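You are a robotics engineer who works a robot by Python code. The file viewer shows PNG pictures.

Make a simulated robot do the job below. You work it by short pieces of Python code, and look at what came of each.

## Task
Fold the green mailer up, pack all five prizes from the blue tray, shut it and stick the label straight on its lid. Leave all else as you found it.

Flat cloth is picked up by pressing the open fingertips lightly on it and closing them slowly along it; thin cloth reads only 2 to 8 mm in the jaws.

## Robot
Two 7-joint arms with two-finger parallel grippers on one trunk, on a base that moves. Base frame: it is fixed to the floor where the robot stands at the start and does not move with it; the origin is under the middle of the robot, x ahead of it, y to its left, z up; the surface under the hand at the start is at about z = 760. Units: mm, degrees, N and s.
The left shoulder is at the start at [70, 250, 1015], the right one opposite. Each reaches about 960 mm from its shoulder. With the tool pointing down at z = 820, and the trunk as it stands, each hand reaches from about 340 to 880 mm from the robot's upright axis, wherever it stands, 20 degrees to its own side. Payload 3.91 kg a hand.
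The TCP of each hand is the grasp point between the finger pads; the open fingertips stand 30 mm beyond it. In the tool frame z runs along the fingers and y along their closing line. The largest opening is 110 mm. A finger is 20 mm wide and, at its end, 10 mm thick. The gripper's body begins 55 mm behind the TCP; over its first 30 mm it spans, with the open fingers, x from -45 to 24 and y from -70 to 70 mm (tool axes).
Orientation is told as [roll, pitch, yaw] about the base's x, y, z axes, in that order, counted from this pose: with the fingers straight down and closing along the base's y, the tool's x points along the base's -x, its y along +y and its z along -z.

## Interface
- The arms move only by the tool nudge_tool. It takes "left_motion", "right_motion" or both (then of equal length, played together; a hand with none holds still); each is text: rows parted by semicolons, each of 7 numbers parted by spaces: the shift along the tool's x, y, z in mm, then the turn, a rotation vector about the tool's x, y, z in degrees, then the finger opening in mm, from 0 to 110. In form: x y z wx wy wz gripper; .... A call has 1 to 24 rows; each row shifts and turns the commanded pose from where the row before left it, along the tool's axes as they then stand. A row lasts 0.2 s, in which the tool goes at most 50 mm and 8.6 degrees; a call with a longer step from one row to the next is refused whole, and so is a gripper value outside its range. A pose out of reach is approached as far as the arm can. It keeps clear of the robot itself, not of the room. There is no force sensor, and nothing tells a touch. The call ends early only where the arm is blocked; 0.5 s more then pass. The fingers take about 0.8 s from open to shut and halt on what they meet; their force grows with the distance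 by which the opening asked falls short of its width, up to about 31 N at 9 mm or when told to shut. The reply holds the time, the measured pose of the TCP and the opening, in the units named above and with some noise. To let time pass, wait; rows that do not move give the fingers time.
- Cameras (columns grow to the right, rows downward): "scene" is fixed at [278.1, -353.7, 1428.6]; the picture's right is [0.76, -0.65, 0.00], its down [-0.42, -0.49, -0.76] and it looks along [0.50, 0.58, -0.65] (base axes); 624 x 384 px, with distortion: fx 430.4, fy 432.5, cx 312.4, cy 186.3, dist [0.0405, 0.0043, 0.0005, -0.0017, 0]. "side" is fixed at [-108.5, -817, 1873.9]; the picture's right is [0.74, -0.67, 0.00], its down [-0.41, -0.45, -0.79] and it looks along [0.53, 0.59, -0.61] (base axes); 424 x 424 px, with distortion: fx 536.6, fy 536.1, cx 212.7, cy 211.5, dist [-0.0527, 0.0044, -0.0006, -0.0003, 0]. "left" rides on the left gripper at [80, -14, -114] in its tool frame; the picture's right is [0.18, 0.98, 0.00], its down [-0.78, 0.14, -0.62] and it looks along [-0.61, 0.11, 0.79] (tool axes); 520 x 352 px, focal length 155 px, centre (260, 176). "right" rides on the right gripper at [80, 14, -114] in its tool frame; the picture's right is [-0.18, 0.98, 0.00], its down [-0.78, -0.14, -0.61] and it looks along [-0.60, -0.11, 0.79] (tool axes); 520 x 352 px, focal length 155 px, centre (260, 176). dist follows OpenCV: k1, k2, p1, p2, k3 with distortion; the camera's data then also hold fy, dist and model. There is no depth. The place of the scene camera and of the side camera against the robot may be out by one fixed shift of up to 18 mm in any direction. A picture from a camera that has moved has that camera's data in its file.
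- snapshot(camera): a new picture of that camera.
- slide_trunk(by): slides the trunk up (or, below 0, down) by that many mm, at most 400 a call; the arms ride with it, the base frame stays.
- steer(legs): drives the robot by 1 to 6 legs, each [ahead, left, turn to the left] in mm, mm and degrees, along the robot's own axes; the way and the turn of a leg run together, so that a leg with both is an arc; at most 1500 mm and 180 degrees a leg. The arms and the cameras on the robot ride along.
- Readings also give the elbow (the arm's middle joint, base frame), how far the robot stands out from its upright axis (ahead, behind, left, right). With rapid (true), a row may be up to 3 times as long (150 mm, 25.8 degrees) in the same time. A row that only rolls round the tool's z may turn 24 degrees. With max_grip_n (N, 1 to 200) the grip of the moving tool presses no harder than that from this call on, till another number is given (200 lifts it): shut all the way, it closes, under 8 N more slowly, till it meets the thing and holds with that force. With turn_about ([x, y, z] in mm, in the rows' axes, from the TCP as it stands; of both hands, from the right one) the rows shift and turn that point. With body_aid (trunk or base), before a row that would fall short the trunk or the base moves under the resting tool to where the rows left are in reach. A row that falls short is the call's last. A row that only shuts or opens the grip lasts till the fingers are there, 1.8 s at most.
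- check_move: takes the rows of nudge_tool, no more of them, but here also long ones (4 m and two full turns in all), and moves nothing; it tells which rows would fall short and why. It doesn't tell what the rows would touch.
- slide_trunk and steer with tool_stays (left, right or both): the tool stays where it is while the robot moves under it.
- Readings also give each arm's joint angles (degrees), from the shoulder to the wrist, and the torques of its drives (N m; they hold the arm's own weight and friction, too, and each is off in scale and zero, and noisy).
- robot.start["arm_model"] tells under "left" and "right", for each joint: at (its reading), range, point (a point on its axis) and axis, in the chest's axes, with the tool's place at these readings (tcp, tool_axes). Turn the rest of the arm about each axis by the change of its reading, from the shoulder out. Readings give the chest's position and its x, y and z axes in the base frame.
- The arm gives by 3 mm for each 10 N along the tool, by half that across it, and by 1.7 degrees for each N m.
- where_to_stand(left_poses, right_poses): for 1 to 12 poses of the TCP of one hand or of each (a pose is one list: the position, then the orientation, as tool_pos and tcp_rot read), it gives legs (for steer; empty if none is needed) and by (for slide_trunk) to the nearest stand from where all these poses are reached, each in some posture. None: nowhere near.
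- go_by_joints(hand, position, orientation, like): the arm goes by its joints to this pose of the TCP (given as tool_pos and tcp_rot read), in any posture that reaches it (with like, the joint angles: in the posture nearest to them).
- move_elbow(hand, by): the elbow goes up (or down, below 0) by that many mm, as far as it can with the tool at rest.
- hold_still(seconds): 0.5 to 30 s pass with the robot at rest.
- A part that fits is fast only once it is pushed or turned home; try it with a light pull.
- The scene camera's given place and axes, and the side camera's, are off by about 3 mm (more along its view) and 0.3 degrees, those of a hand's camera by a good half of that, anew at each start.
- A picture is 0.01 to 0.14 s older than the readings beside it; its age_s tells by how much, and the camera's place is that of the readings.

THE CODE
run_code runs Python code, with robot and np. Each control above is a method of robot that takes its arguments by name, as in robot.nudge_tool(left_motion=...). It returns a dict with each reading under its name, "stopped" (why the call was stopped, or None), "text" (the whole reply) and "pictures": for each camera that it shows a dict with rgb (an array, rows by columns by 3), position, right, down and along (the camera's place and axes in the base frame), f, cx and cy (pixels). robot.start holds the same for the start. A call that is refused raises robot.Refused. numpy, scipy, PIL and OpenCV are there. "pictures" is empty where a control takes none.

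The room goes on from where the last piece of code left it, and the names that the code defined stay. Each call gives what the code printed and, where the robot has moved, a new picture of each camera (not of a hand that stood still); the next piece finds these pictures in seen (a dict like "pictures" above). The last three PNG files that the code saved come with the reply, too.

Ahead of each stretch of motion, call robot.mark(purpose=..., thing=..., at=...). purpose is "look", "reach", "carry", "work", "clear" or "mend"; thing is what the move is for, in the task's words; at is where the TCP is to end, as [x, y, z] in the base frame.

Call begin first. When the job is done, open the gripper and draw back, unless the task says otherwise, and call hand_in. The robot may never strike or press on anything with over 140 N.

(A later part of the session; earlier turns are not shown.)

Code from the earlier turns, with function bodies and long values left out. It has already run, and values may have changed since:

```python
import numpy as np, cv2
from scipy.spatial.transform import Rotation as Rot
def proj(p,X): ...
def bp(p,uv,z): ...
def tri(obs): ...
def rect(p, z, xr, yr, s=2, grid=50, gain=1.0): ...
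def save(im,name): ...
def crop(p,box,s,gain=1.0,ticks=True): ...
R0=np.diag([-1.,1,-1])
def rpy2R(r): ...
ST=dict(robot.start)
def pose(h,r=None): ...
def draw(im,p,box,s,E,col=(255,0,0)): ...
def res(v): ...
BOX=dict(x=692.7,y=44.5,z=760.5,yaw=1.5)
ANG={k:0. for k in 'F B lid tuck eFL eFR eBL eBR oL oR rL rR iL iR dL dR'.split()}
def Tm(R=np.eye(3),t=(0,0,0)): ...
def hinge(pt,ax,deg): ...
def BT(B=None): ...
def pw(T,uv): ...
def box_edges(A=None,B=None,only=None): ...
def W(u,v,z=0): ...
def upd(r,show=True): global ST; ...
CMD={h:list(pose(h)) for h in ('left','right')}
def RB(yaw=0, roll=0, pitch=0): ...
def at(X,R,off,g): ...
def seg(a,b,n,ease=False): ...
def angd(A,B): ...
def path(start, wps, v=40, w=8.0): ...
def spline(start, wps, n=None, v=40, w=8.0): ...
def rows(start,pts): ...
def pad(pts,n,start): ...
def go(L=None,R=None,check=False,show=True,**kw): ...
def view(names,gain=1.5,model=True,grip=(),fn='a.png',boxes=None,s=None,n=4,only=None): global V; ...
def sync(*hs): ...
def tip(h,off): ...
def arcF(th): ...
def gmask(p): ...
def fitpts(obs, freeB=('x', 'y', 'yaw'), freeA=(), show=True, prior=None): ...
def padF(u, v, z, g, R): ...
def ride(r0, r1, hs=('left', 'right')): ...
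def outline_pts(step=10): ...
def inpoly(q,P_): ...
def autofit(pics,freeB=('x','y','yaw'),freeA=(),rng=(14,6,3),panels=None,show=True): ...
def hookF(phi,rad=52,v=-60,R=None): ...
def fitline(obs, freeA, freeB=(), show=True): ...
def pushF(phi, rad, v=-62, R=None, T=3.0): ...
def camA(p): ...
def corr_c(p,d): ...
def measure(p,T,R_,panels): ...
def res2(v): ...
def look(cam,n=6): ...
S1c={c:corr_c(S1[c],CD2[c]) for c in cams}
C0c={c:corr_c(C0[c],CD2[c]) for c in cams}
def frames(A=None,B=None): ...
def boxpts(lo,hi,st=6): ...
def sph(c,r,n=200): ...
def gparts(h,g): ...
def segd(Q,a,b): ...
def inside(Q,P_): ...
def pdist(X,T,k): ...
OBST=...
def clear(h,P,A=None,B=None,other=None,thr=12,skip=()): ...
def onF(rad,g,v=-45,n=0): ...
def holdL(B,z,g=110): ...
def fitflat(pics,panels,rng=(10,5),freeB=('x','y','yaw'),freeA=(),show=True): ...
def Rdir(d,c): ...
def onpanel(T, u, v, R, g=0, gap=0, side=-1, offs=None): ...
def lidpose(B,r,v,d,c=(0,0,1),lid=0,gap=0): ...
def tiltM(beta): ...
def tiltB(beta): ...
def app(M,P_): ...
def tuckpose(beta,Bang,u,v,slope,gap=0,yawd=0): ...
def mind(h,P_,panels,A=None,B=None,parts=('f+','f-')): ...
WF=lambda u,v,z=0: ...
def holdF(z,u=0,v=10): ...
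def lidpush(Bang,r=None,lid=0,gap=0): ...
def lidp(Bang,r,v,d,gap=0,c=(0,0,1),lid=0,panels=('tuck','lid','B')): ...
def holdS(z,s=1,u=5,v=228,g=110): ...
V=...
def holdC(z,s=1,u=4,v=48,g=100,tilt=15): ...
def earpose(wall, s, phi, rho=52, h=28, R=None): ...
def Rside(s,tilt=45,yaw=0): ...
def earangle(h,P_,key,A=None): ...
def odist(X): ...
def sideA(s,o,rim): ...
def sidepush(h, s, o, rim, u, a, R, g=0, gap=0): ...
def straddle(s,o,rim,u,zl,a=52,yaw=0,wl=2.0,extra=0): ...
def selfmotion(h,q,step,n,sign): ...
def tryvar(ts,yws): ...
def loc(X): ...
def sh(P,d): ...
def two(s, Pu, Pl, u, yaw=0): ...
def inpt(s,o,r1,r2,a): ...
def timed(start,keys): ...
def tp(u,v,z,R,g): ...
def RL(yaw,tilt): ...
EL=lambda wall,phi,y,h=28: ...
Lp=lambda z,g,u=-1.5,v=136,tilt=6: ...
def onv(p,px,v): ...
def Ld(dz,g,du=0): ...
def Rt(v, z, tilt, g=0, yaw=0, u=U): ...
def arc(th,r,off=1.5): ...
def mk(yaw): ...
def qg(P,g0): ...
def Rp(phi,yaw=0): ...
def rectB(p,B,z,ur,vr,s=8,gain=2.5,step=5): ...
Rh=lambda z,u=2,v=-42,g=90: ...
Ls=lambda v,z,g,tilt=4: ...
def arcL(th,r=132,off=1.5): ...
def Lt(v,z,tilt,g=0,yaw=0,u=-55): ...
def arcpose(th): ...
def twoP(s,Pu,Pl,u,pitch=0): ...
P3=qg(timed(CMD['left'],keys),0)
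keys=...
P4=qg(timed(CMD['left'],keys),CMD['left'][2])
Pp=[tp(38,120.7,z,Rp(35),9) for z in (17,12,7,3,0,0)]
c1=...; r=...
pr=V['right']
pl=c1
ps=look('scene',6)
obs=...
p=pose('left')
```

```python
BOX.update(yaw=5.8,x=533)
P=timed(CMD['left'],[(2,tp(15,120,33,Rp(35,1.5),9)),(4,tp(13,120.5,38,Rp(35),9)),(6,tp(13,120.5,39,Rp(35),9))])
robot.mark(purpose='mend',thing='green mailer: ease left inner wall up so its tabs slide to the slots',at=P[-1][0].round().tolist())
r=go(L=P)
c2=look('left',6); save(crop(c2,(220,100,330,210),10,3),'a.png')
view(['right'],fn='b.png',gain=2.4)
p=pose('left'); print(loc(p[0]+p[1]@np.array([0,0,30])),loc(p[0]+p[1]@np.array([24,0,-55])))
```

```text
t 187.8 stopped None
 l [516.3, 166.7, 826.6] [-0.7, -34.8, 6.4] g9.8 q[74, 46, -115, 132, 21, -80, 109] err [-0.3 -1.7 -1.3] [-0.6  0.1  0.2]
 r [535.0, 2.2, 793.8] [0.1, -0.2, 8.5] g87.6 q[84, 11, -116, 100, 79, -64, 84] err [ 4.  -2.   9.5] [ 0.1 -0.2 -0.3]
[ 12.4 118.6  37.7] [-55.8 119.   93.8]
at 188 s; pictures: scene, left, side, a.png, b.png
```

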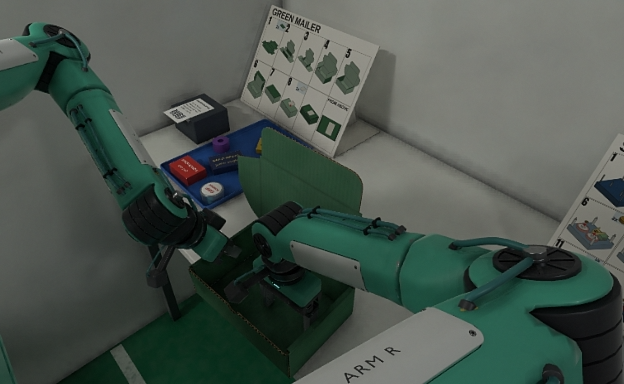

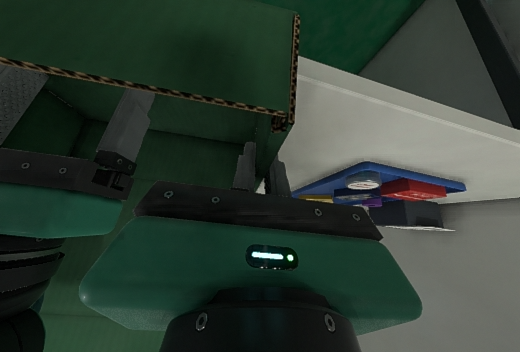

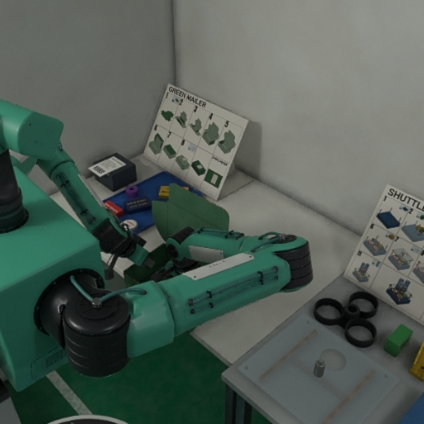

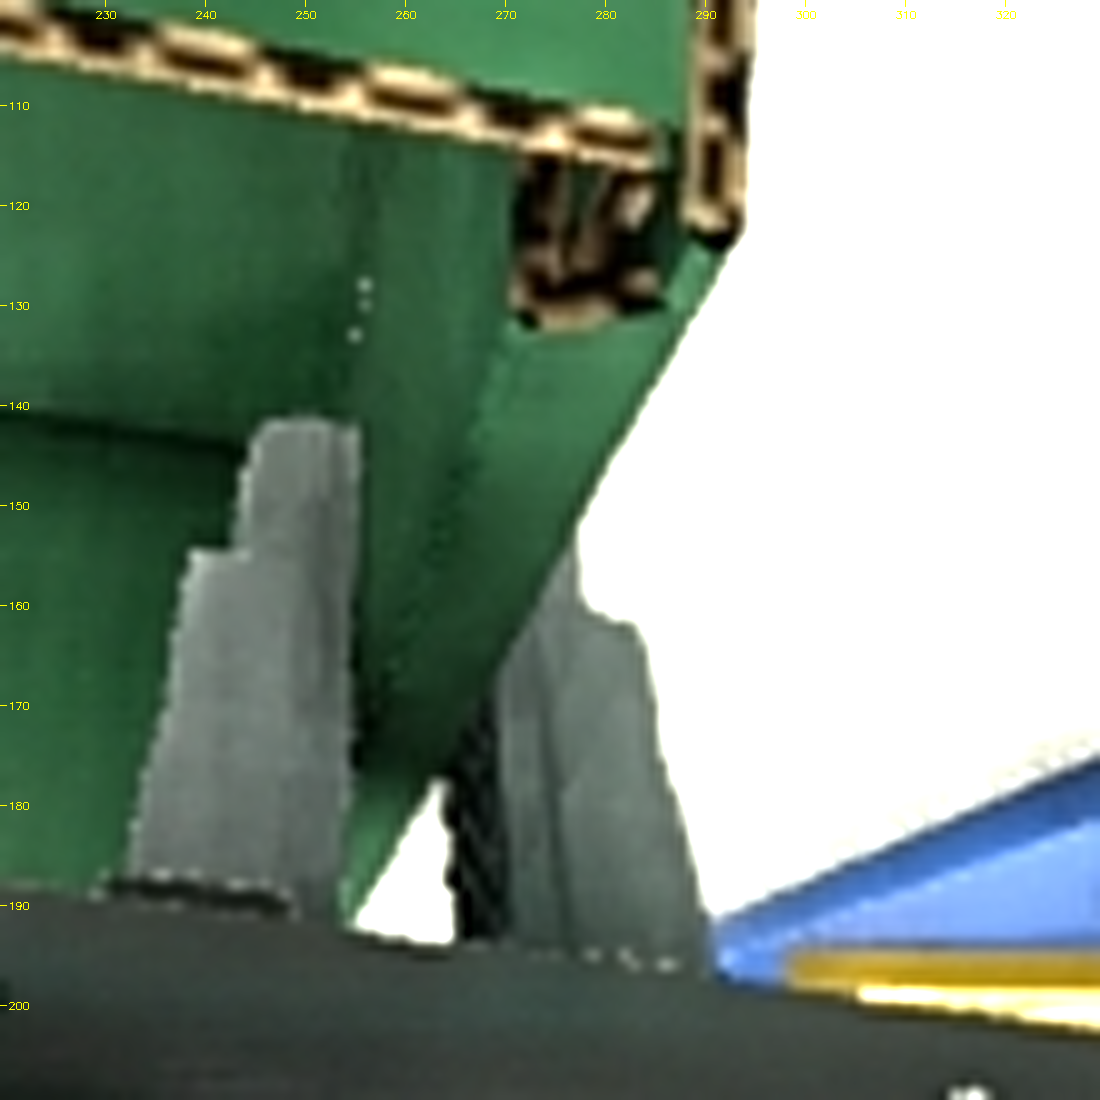

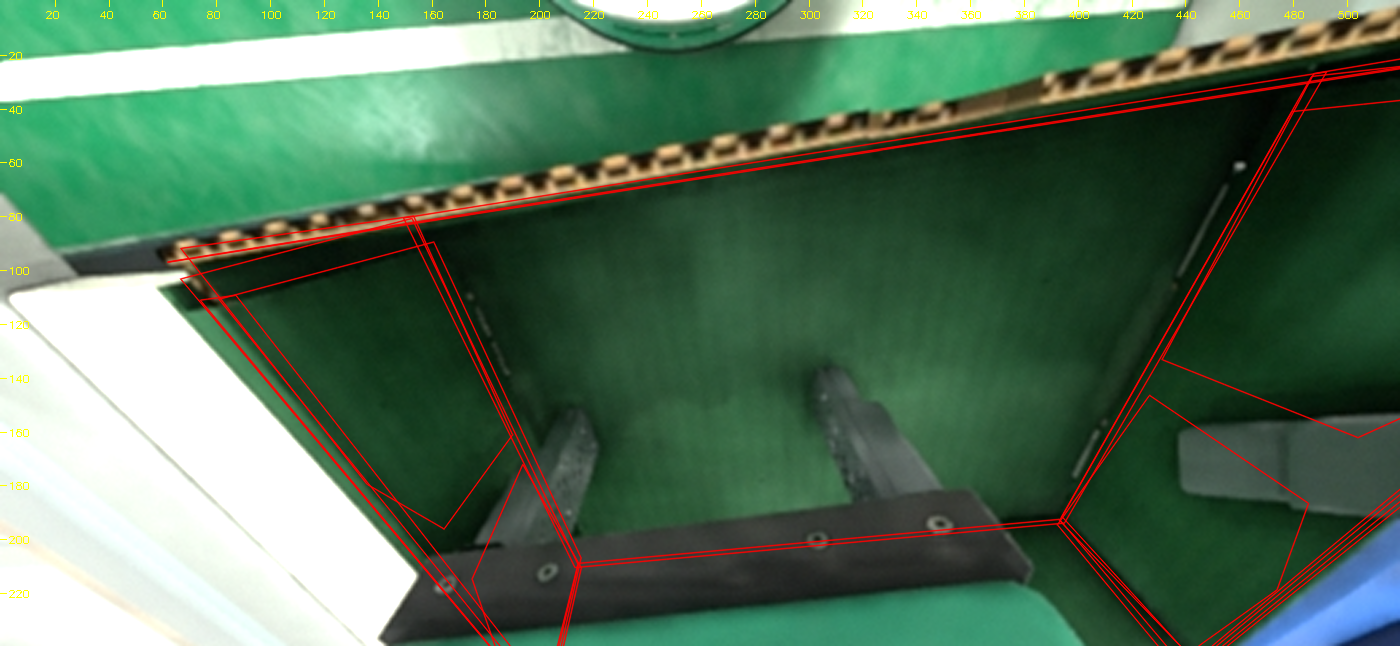

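```python
P=[tp(13+min(i,4),120,z,Rp(35),9) for i,z in enumerate((33,26,20,14,8,3,0,0))]
robot.mark(purpose='work',thing='green mailer: press top of left wall down so the tabs drop in',at=P[-1][0].round().tolist())
r=go(L=P); print(ST['left_joint torques'])
c3=look('left',6); save(crop(c3,(230,130,320,210),11,3),'a.png')
view(['right'],fn='b.png',gain=2.6,model=False)
p=pose('left'); print(loc(p[0]+p[1]@np.array([0,0,30])),loc(p[0]+p[1]@np.array([24,0,-55])))
```

```text
t 189.5 stopped None
 l [519.0, 166.4, 802.4] [0.3, -34.1, 6.2] g10.5 q[72, 45, -116, 128, 20, -78, 109] err [-1.7 -1.9 13.5] [0.2 0.9 0.6]
 r [534.9, 2.1, 793.7] [0.0, -0.4, 8.6] g87.6 q[84, 11, -116, 99, 78, -64, 84] err [ 3.9 -2.1  9.4] [ 0.1 -0.4 -0.2]
[8.2, 0.16, 0.42, -0.72, 1.0, 2.02, 0.09]
[ 14.8 118.5  13.3] [-52.8 117.6  70.2]
at 190 s; pictures: scene, left, side, a.png, b.png
```

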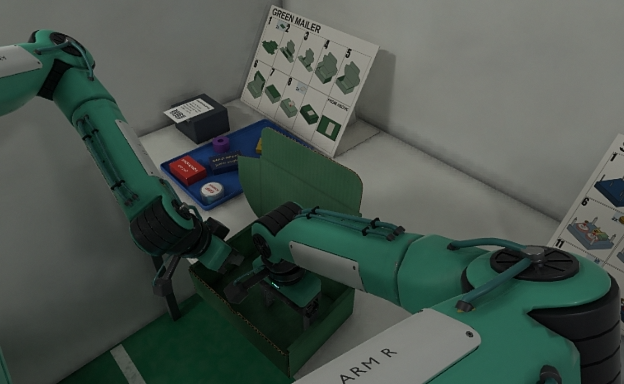

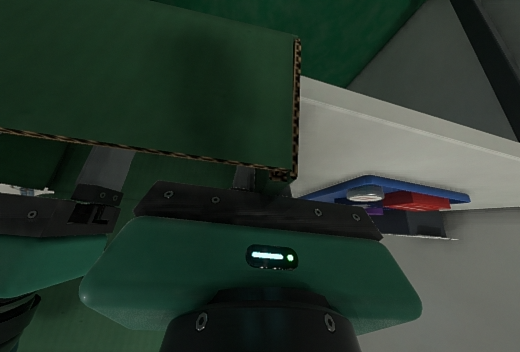

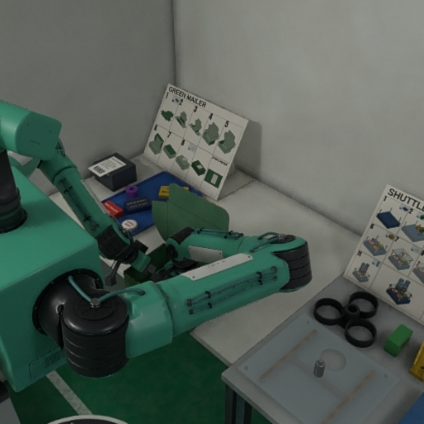

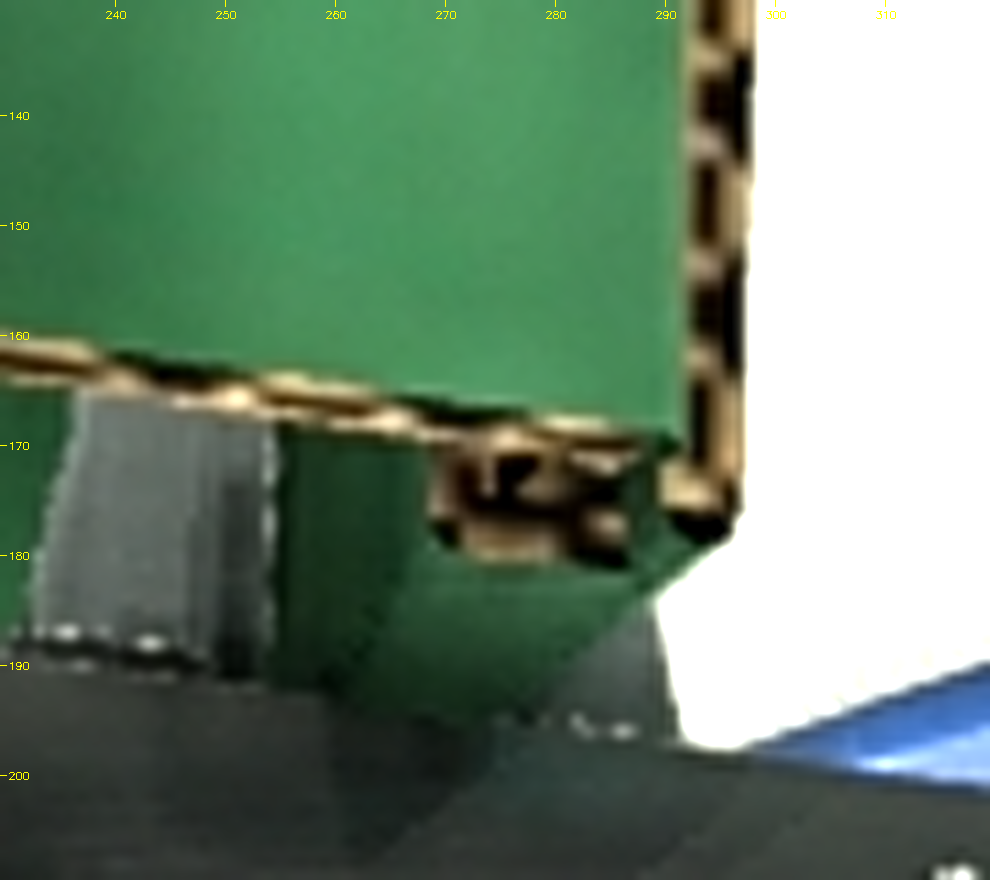

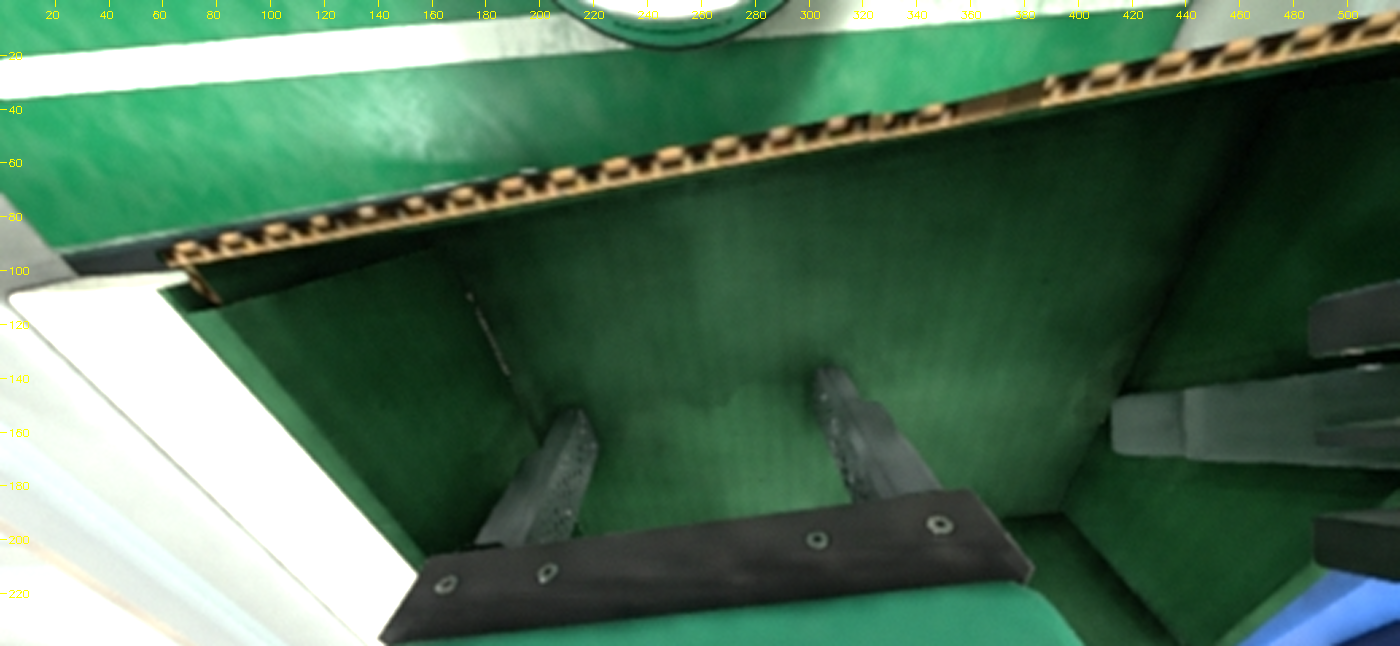

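```python
B_old=dict(BOX); B_new=dict(BOX,x=588,y=55,yaw=0)
def moveB(P,B0,B1):
    M=BT(B1)@np.linalg.inv(BT(B0)); return [M[:3,:3]@P[0]+M[:3,3],M[:3,:3]@P[1],P[2]]
pin=tp(15.5,119.5,15.5,Rp(35),9); pin2=[pin[0],pin[1],0]
end=moveB(pin2,B_old,B_new)
PL=[tp(16.5,120,8,Rp(35),9),pin,pin2,pin2,pin2]+seg(pin2,end,6,True)
PR=timed(CMD['right'],[(1,Rh(2)),(4,Rh(100,g=70)),(11,[np.array([500,-215,935.]),rpy2R([15,0,0]),40])])
for i in range(11):
    t=max(0,i-4)/6; B=dict(BOX,x=B_old['x']+t*55,y=B_old['y']+t*6,yaw=B_old['yaw']*(1-t))
    print(i+1,clear('right',PR[i],B=B,other=PL[i],thr=14))
r=go(L=PL,R=PR,check=True)
```

```text
TOO FAST 52.8 3.0
1 f+-floor 2, f+-table 6, f--floor 2, f--rR 11, f--iR 11, f--table 6
2 f--rR 13, f--iR 13
3 
4 
5 
6 
7 
8 
9 
10 
11 
11 rows: every row is in reach
at 190 s; pictures: scene, side
```

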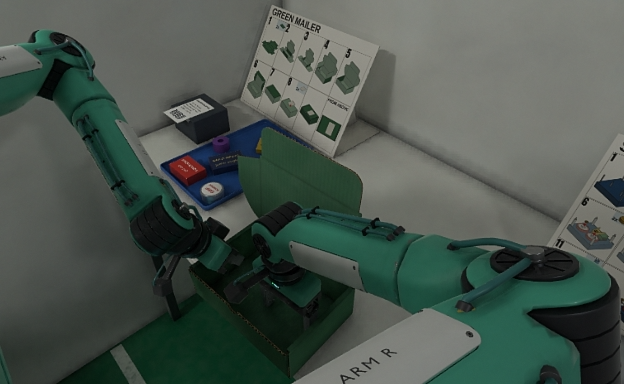

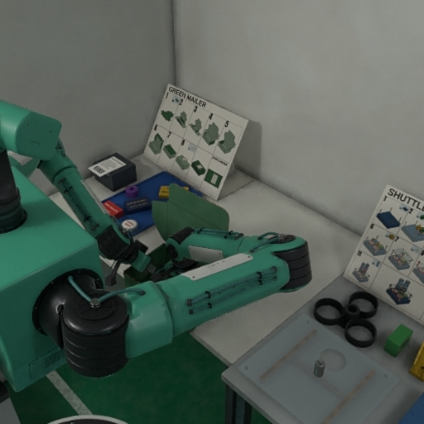

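```python
g0=CMD['right'][2]
PR=timed(CMD['right'],[(1,Rh(4,g=g0)),(2,Rh(35,g=g0)),(4,Rh(105,g=70)),(12,[np.array([500,-215,935.]),rpy2R([15,0,0]),40])]); PR=qg(PR,g0)
PL=PL+[PL[-1]]
robot.mark(purpose='carry',thing='green mailer: slide it back fully onto the table',at=end[0].round().tolist())
r=go(L=PL,R=PR)
BOX.update(B_new); ANG.update(oL=90,rL=88,iL=92,oR=90,rR=88,iR=92)
ps=look('scene',6); sd=look('side',6)
fitflat([ps,sd],['lid','tuck','dL','dR','F','oR'],rng=(8,4),freeB=('x','y','yaw'),freeA=('lid',))
view(['scene','side'],fn='a.png',boxes={'scene':(130,70,450,384),'side':(90,140,300,350)})
```

```text
t 193.0 stopped None
 l [586.2, 174.6, 804.2] [0.0, -35.0, 0.2] g8.9 q[78, 46, -117, 121, 24, -66, 100] err [-0.1  0.1 -0.2] [0.  0.  0.2]
 r [500.4, -221.0, 935.2] [15.0, -0.1, 0.3] g40.6 q[97, 58, -111, 128, 89, -61, 68] err [ 0.4 -6.   0.2] [ 0.  -0.1  0.3]
[51, 44] {'x': 585.2, 'y': 56.4, 'yaw': 0.2} {'lid': 1.2} med 0.33
at 193 s; pictures: scene, right, left, side, a.png
```

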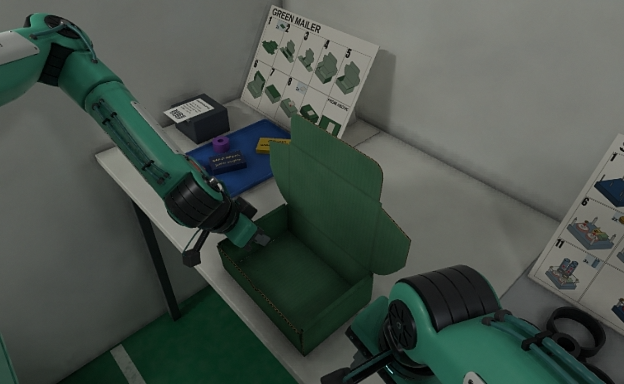

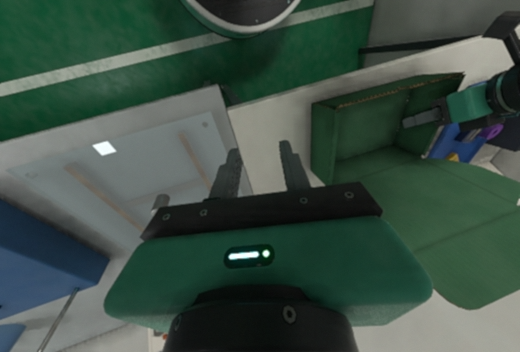

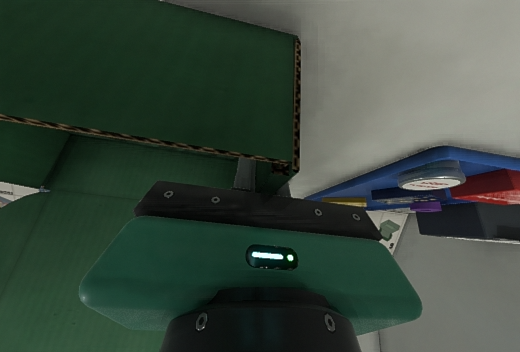

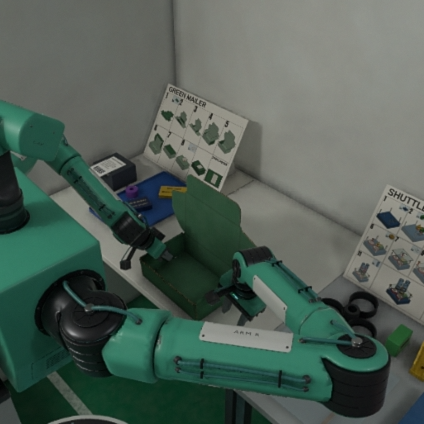

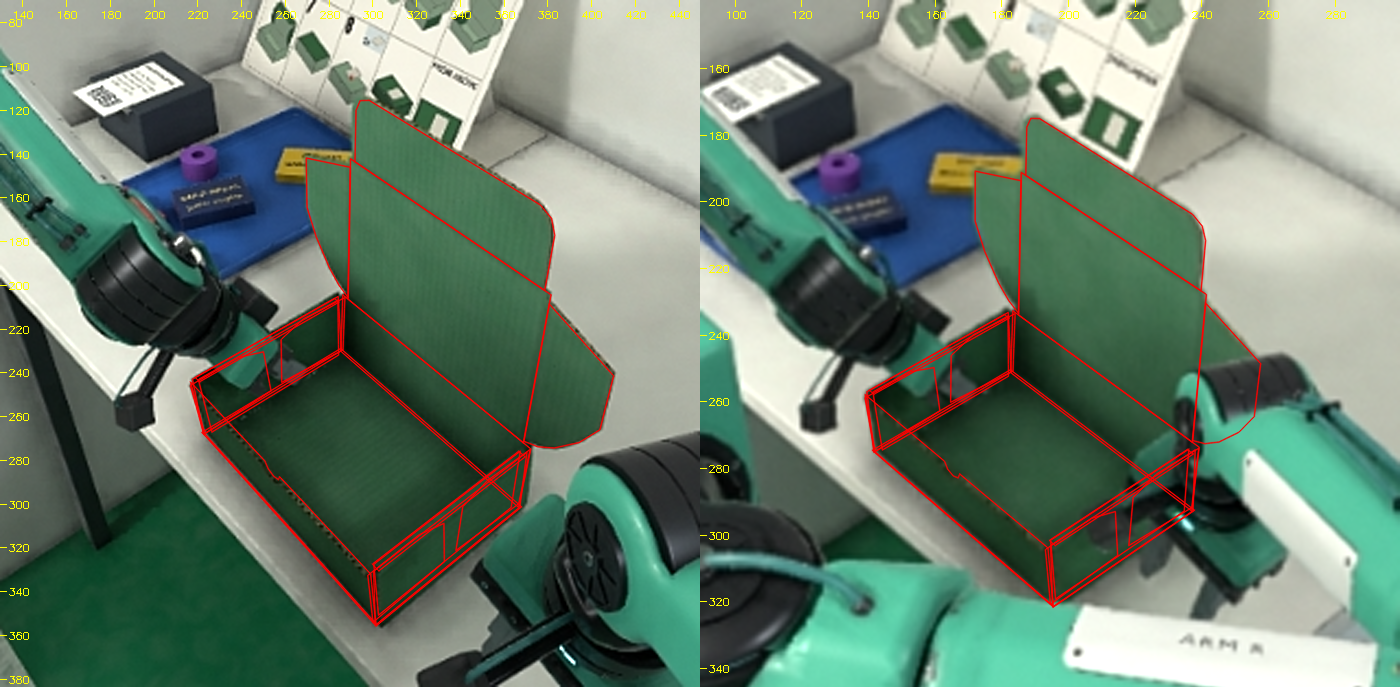

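```python
pl=S1c['left']; ps=S1c['scene']
for nm,p in (('left',pl),('C0left',C0c['left']),('scene',ps),('side',S1c['side'])):
    print(nm,np.round(proj(p,np.array([[565,345,770],[910,345,770],[565,580,770],[910,580,770.]]))).tolist())
save(crop(ps,(150,110,320,215),8,1.8),'a.png')
save(rect(pl,790,(540,930),(320,760),3,gain=1.5),'b.png')
```

```text
left [[318.0, 18.0], [268.0, 187.0], [450.0, 54.0], [345.0, 198.0]]
C0left [[302.0, 172.0], [267.0, 254.0], [406.0, 188.0], [332.0, 260.0]]
scene [[205.0, 208.0], [319.0, 150.0], [158.0, 161.0], [267.0, 116.0]]
side [[125.0, 237.0], [206.0, 195.0], [87.0, 205.0], [165.0, 169.0]]
at 193 s; pictures: a.png, b.png
```

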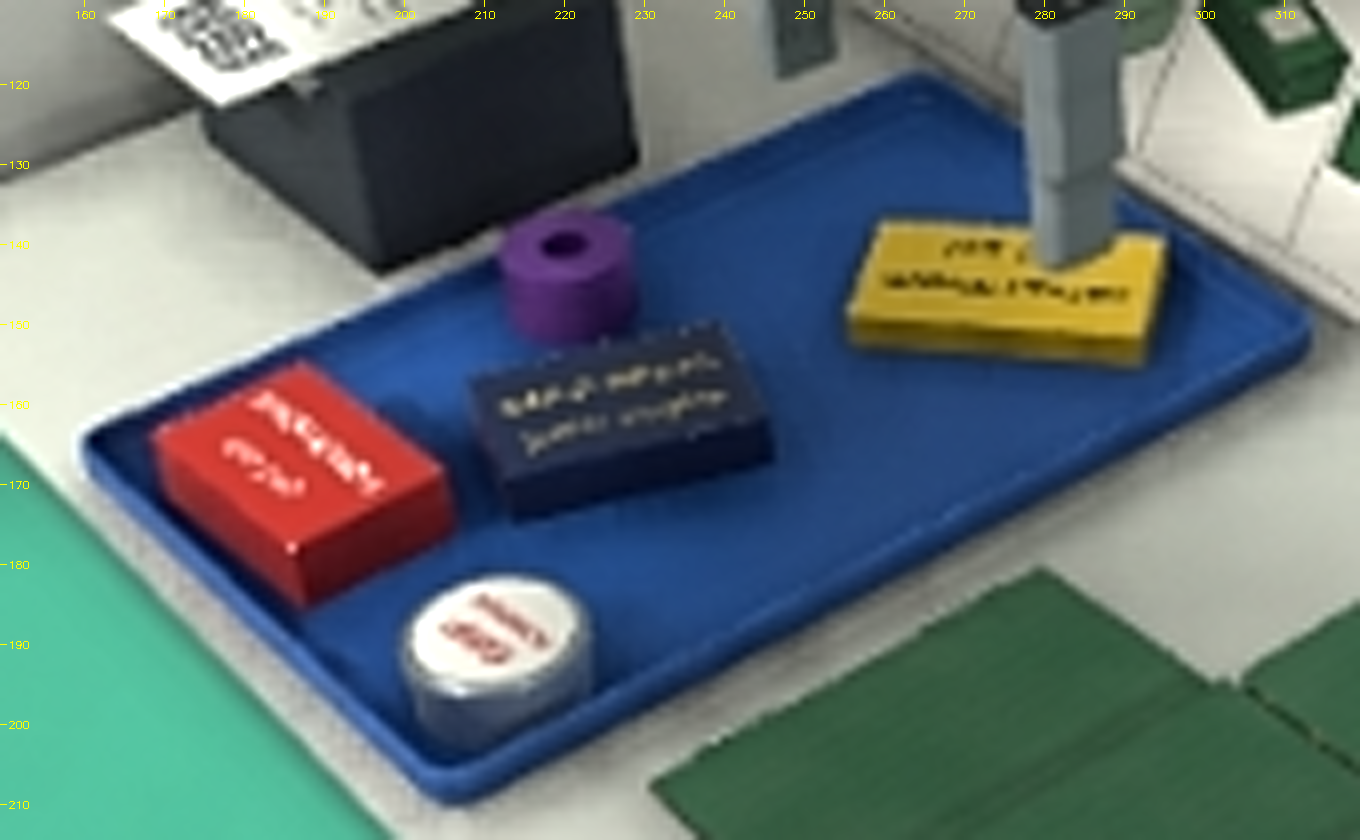

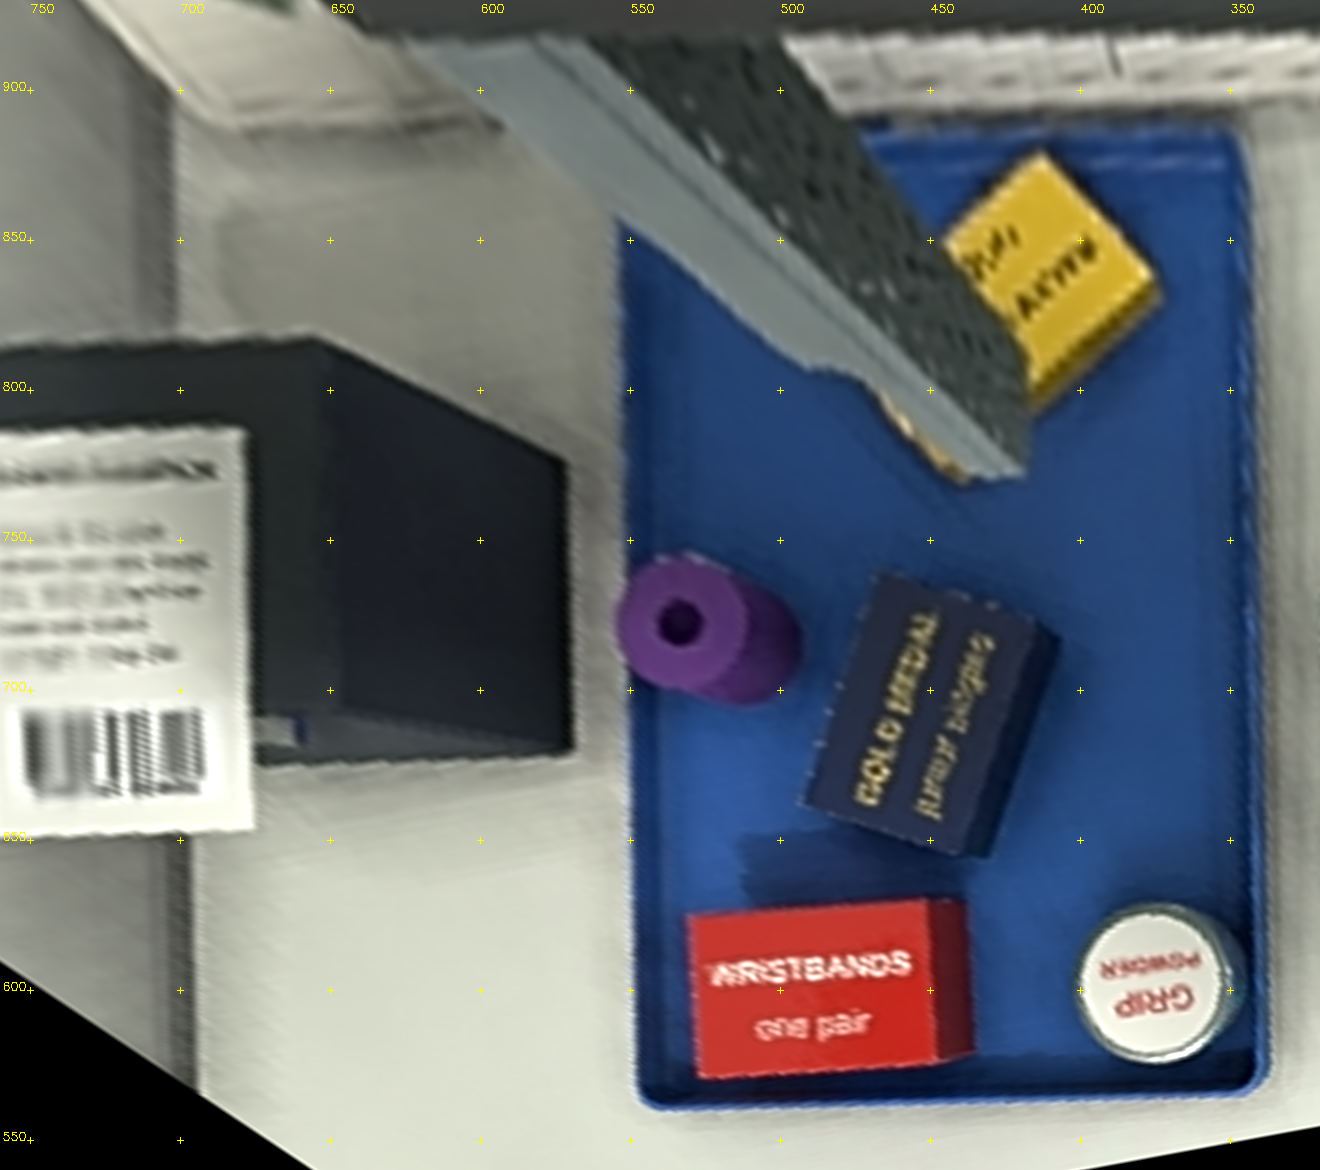

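```python
def rp(c,r): return proj(pl,np.array([930-r/3,760-c/3,790.]))
D={'red':[((689,915),(187,154.5)),((927,900),(205,167.5)),((937,1062),(186.3,177.8)),((700,1078),(168.3,163.3))],
'navy':[((878,572),(239.5,149.5)),((1040,622),(245.8,161.3)),((962,855),(213,168)),((802,803),(208,156.5))],
'yellow':[((1040,150),(295.3,138.5)),((1158,275),(292,151.3))],
'tin':[((1155,983),(211.3,188))],'purple':[((681,622),(220,140))],
'bottoms':[((972,1053),(187.5,185.3)),((988,857),(213.7,174.5)),((1163,297),(292.3,155))],
'label':[((254,828),(176.5,122.5))],'trayrim':[((1262,1092),(206,207)),((642,1104),(160,165))]}
PT={}
for k,v in D.items():
    PT[k]=[]
    for a,b in v:
        X,e=tri([(pl,rp(*a)),(ps,np.array(b))]); PT[k].append(X); print(k,X.round(1),e[1])
```

```text
red [624.7 531.8 788.8] [0.2 0.1]
red [629.7 450.  792.1] [0.2 0.1]
red [576.3 447.3 789.9] [-0.2 -0.1]
red [570.7 526.3 790.6] [0.1 0.1]
navy [742.6 472.3 782.1] [-0.1  0. ]
navy [724.8 416.2 783.7] [-0.1  0. ]
navy [645.1 440.  788.7] [0. 0.]
navy [663.3 496.9 783.7] [-0.1 -0. ]
yellow [888.  417.8 780.6] [-0.   0.1]
yellow [844.4 377.3 780.4] [ 0.2 -0.1]
tin [602.2 375.3 789.4] [0.1 0. ]
purple [722.7 533.3 789.6] [0. 0.]
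bottoms [575.6 448.8 766.1] [-0.1 -0. ]
bottoms [645.6 443.5 766. ] [0.1 0. ]
bottoms [847.4 380.8 765. ] [ 0.1 -0. ]
label [650.1 618.5 833. ] [0. 0.]
trayrim [564.5 341.6 776.2] [-0.6 -0.1]
trayrim [559.3 559.7 773. ] [-0.4 -0.3]
at 193 s; pictures: none, as the robot has not moved
```

```python
q=look('left',8)
def cyl(c,r,z0,z1,n=24):
    a=np.linspace(0,2*np.pi,n+1); E=[]
    for z in (z0,z1):
        Pp=np.c_[c[0]+r*np.cos(a),c[1]+r*np.sin(a),np.full(n+1,z)]; E+=list(zip(Pp[:-1],Pp[1:]))
    return E
def boxE(c,sz,yaw,z0,z1):
    Rz=Rot.from_euler('z',yaw,degrees=True).as_matrix()[:2,:2]; C=[np.array(c)+Rz@(np.array(s)*sz/2) for s in ((1,1),(1,-1),(-1,-1),(-1,1))]; E=[]
    for i in range(4):
        a,b=C[i],C[(i+1)%4]; E+=[(np.r_[a,z0],np.r_[b,z0]),(np.r_[a,z1],np.r_[b,z1]),(np.r_[a,z0],np.r_[a,z1])]
    return E
Y=[bp(ps,np.array(p),780.5) for p in ((260,137),(295.3,138.5),(292,151.3),(255.5,148.5))]; print(np.round(Y,1),np.mean(Y,0).round(1))
PZ=dict(red=dict(c=(600.3,488.9),sz=np.array([54,80.5]),yaw=3.7,top=790.3),navy=dict(c=(694,456.3),sz=np.array([83,59]),yaw=-16.8,top=785),yellow=dict(c=tuple(np.mean(Y,0)[:2]),sz=np.array([90,59.5]),yaw=-47,top=780.5),
 tin=dict(c=(602.2,375.3),r=26.5,top=789.4),roll=dict(c=(722.7,533.3),r=22,top=790))
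def prizeE():
    E=[]
    for k,d in PZ.items(): E+=cyl(d['c'],d['r'],764.5,d['top']) if 'r' in d else boxE(d['c'],d['sz'],d['yaw'],764.5,d['top'])
    return E+boxE((728,452),np.array([338,228]),1.4,774.9,775)
ims=[]
for p,b,s in ((q,(340,130,520,230),7.6),(ps,(150,110,320,215),8)):
    im=crop(p,b,s,1.8); draw(im,p,b,s,prizeE(),(0,255,0)); ims.append(im[:,:1360])
save(np.vstack(ims),'a.png')
```

```text
[[819.6 487.1 780.5]
 [888.3 418.  780.5]
 [843.7 377.  780.5]
 [778.6 450.2 780.5]] [832.5 433.1 780.5]
at 193 s; pictures: a.png
```

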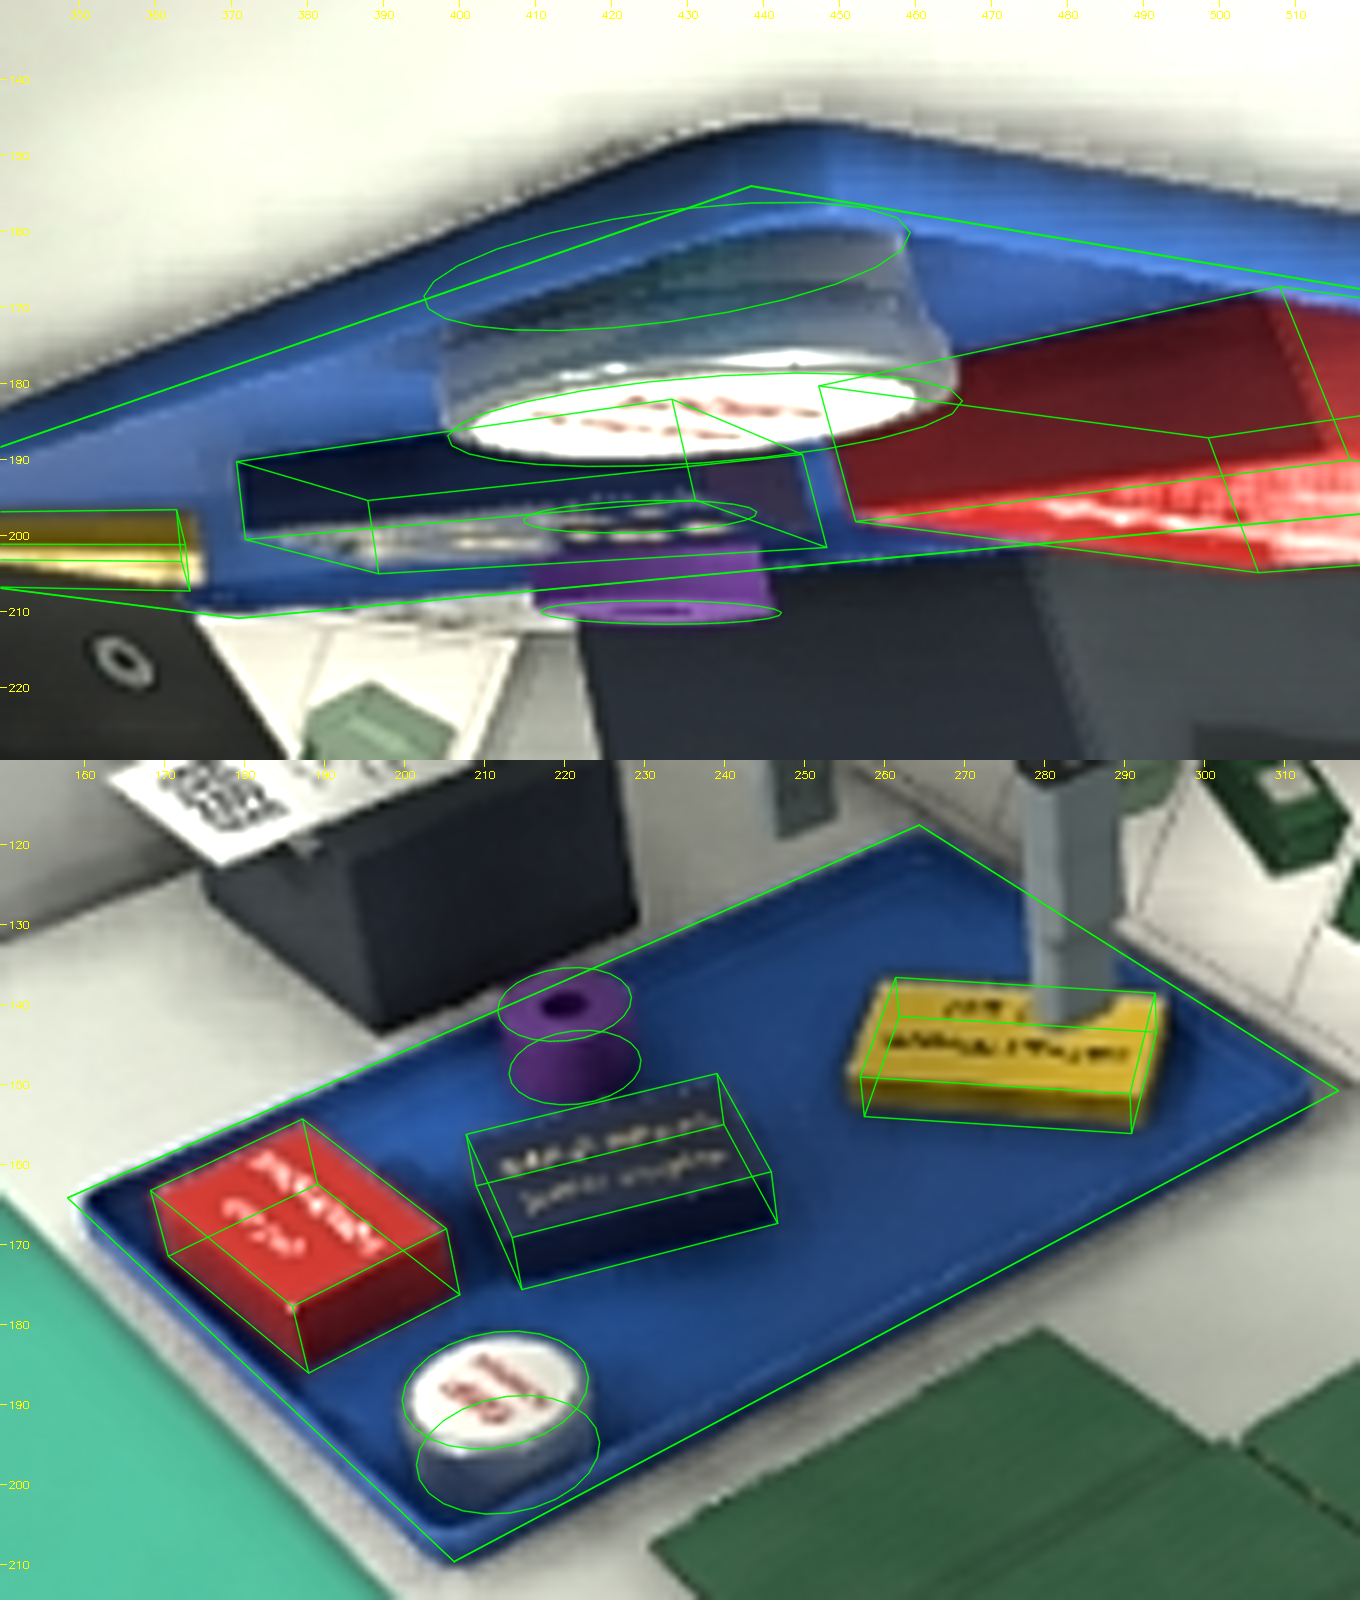

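```python
PZ['yellow'].update(sz=np.array([97,58]),yaw=-46); PZ['tin']['top']=788.7
OBST.pop('prizes',None); OBST['tray']=((558,338,760),(900,570,776)); OBST['stand']=((645,590,760),(800,740,836))
def G(x,y,z,yaw,pitch,g): return at((x,y,z),Rot.from_euler('z',yaw,degrees=True).as_matrix()@Rot.from_euler('y',-pitch,degrees=True).as_matrix()@R0,(0,0,30),g)
def tipof(P): return P[0]+P[1][:,2]*30
def chk(P,h='left',thr=10,skip=(),other=None):
    out=[(i+1,c) for i,c in enumerate(clear(h,p,thr=thr,skip=skip,other=other) for p in P) if c]
    print(len(P),'rows',out)
c0=CMD['left']; t0=tipof(c0)
P=[[c0[0],c0[1],30]]
P+=timed(P[0],[(2,G(t0[0]-6,t0[1],t0[2]+48,0,30,30)),(3,G(t0[0]-8,t0[1]+8,t0[2]+82,0,24,36)),(9,G(602,366,842,0,3,74)),(11,G(602.2,375.3,800,0,0,74)),(13,G(602.2,375.3,779,0,0,74))])
P=qg(P,0); chk(P,skip=('oL','rL','iL','eFL','eBL'))
r=go(L=P,check=True)
if 'every row' in r['text']:
    robot.mark(purpose='reach',thing='prize: grip powder tin',at=P[-1][0].round().tolist())
    r=go(L=P); print(tipof(pose('left')))
    p=look('left',4); b=(100,40,420,240); im=crop(p,b,4.3,1.6); draw(im,p,b,4.3,prizeE(),(0,255,0)); save(im,'a.png')
```

```text
14 rows [(1, 'f--floor 10'), (14, 'f+-tray 3, f--tray 3')]
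14 rows: every row is in reach
t 196.8 stopped None
 l [599.8, 375.4, 810.4] [-0.2, 0.2, 0.1] g72.2 q[88, 62, -118, 100, 84, -61, 41] err [-2.4  0.1  1.4] [-0.2  0.2  0.1]
 r [500.6, -220.5, 934.9] [15.0, -0.2, 0.4] g40.6 q[97, 58, -112, 128, 88, -61, 68] err [ 0.6 -5.5 -0.1] [ 0.  -0.2  0.4]
[599.69546403 375.29509785 780.40036554]
at 197 s; pictures: scene, left, side, a.png
```

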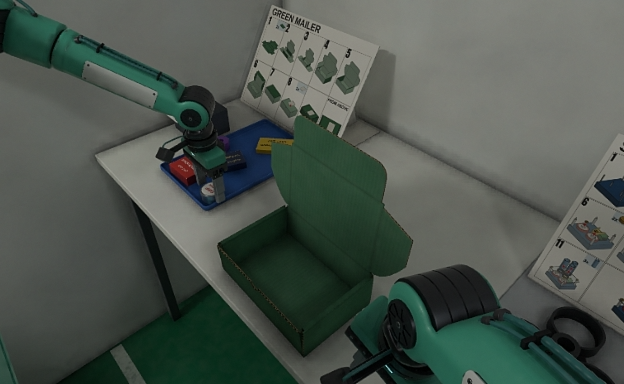

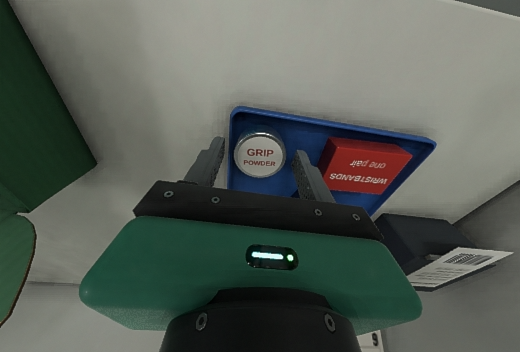

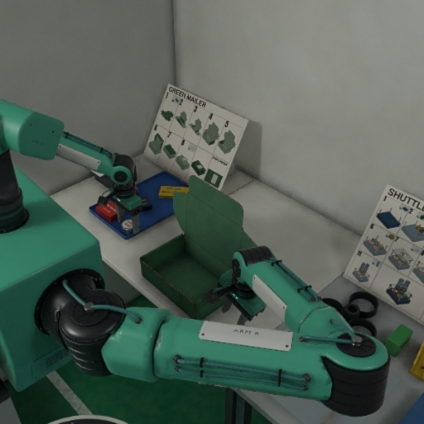

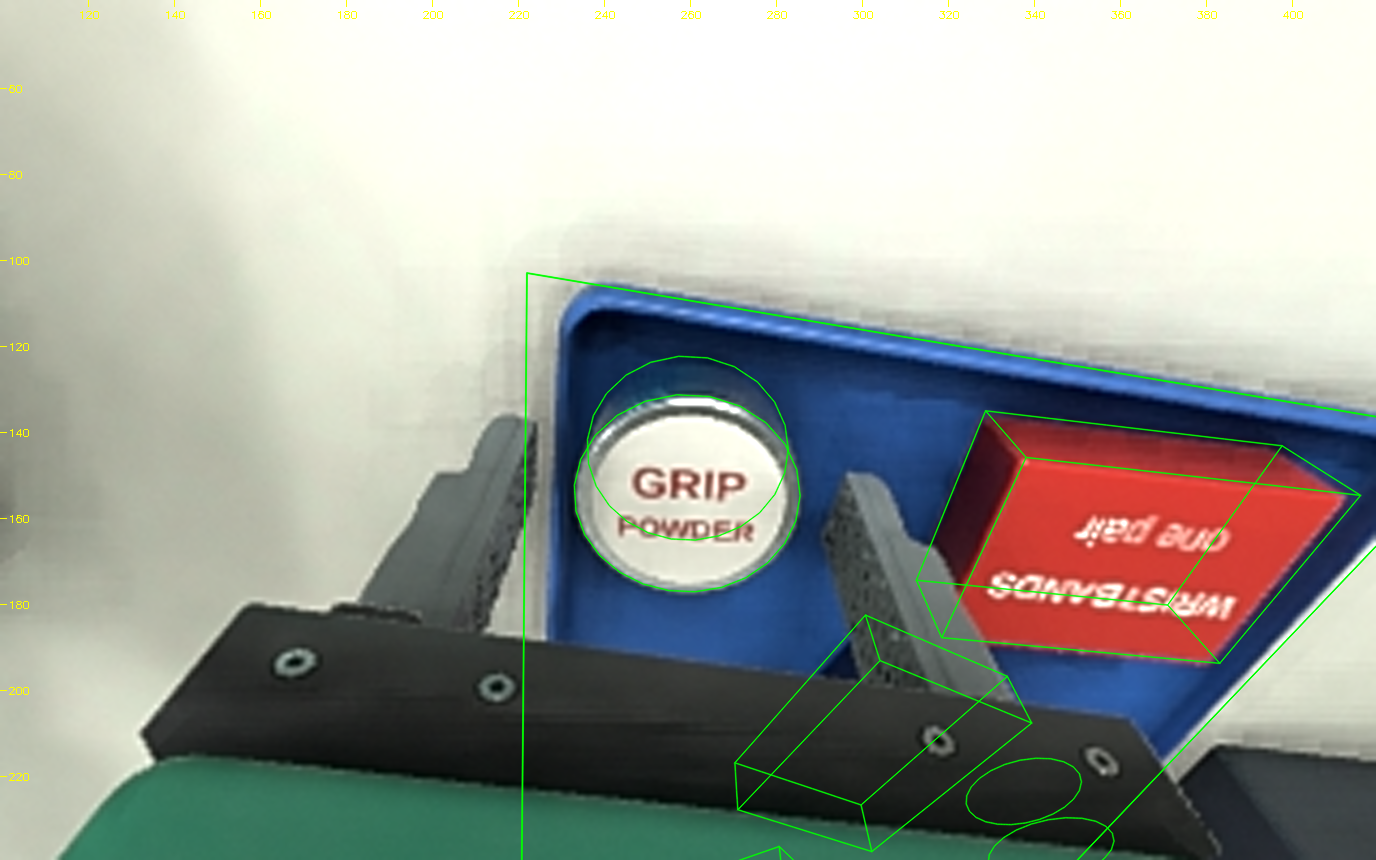

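```python
def shift(P,d,g=None): return [P[0]+np.array(d,float),P[1],P[2] if g is None else g]
def err(h): return np.array(ST[h+'_tool_pos'])-CMD[h][0]
c=shift(CMD['left'],(2.4,0,-2))
robot.mark(purpose='reach',thing='prize: grip powder tin',at=c[0].round().tolist())
r=go(L=[c,[c[0],c[1],0]],max_grip_n=14); zp=tipof(pose('left'))[2]; print(zp)
```

```text
t 198.3 stopped None
 l [602.4, 374.3, 809.3] [0.1, 0.2, 0.0] g52.6 q[88, 61, -118, 100, 84, -61, 41] err [-2.2 -1.   2.3] [ 0.1  0.2 -0. ]
 r [500.7, -220.7, 934.9] [15.0, -0.2, 0.4] g40.6 q[97, 58, -112, 128, 88, -61, 68] err [ 0.7 -5.7 -0.1] [ 0.  -0.2  0.4]
779.3002284625892
at 198 s; pictures: scene, left, side
```

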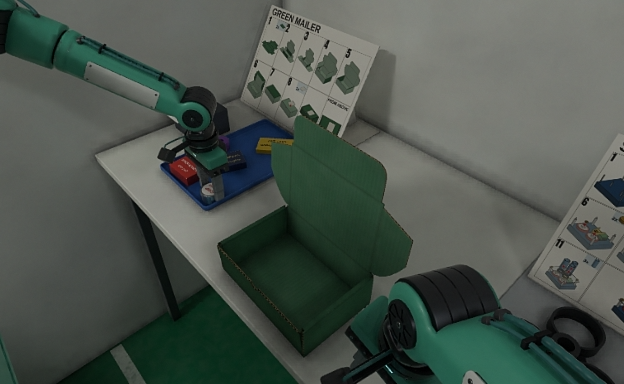

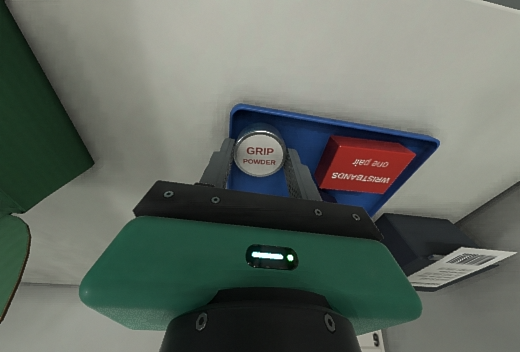

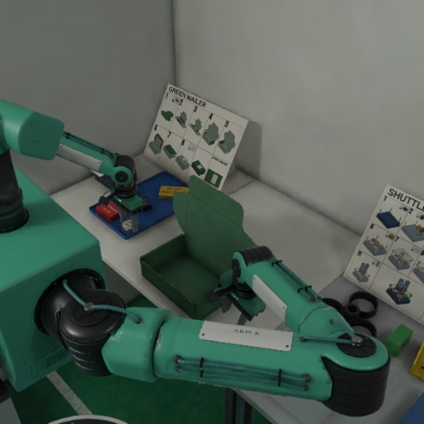

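```python
def carry(name,u,v,zplace,yaw0,pitch,via=None,yaw1=0,hover=18,n=9,zt=880):
    c0=CMD['left']; t0=tipof(c0); X=W(u,v,0)
    k=[(1,shift(c0,(0,0,12))),(2,shift(c0,(0,0,42)))]
    if via: k+=via
    k+=[(n-2,G(X[0]+2,X[1]+45,zt,yaw1,pitch,0)),(n,G(X[0],X[1]+1,zt-18,yaw1,pitch,0)),(n+3,G(X[0],X[1],zplace+hover,yaw1,pitch,0))]
    return timed(c0,k),G(X[0],X[1],zplace,yaw1,pitch,0)
def withg(P,g): return [[p[0],p[1],g] for p in P]
P,goal=carry('tin',-21,65,zp-1.7,0,0,via=[(4,G(592,320,872,0,0,0))],n=10)
chk(withg(P,53),thr=14)
r=go(L=P,check=True)
if 'every row' in r['text']:
    robot.mark(purpose='carry',thing='prize: grip powder tin into the mailer',at=goal[0].round().tolist())
    r=go(L=P); e=err('left')
    g2=shift(goal,-e); r=go(L=seg(CMD['left'],g2,2,True)); print(loc(tipof(pose('left'))),tipof(pose('left'))[2])
```

```text
13 rows [(1, 'f+-tray 13, f--tray 13'), (12, 'f+-rL 13, f+-iL 13'), (13, 'f+-eFL 13, f+-rL 8, f+-iL 8')]
13 rows: every row is in reach
t 201.7 stopped None
 l [564.1, 121.1, 828.0] [0.1, 0.2, 0.0] g52.6 q[88, 36, -115, 110, 79, -66, 78] err [ 0.1 -0.3  2.4] [ 0.1  0.2 -0. ]
 r [500.8, -221.4, 934.7] [15.1, -0.2, 0.4] g40.6 q[97, 58, -111, 128, 89, -62, 68] err [ 0.8 -6.4 -0.3] [ 0.1 -0.2  0.4]
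t 202.4 stopped None
 l [565.2, 122.1, 806.9] [0.2, 0.3, 0.0] g52.6 q[86, 35, -115, 108, 77, -65, 77] err [1.4 0.5 1.7] [ 0.2  0.3 -0. ]
 r [500.8, -221.3, 934.7] [15.0, -0.2, 0.4] g40.6 q[97, 58, -111, 128, 89, -62, 68] err [ 0.8 -6.3 -0.3] [ 0.  -0.2  0.4]
[-19.9  65.8  12.6] 776.9005940003381
at 202 s; pictures: scene, left, side
```

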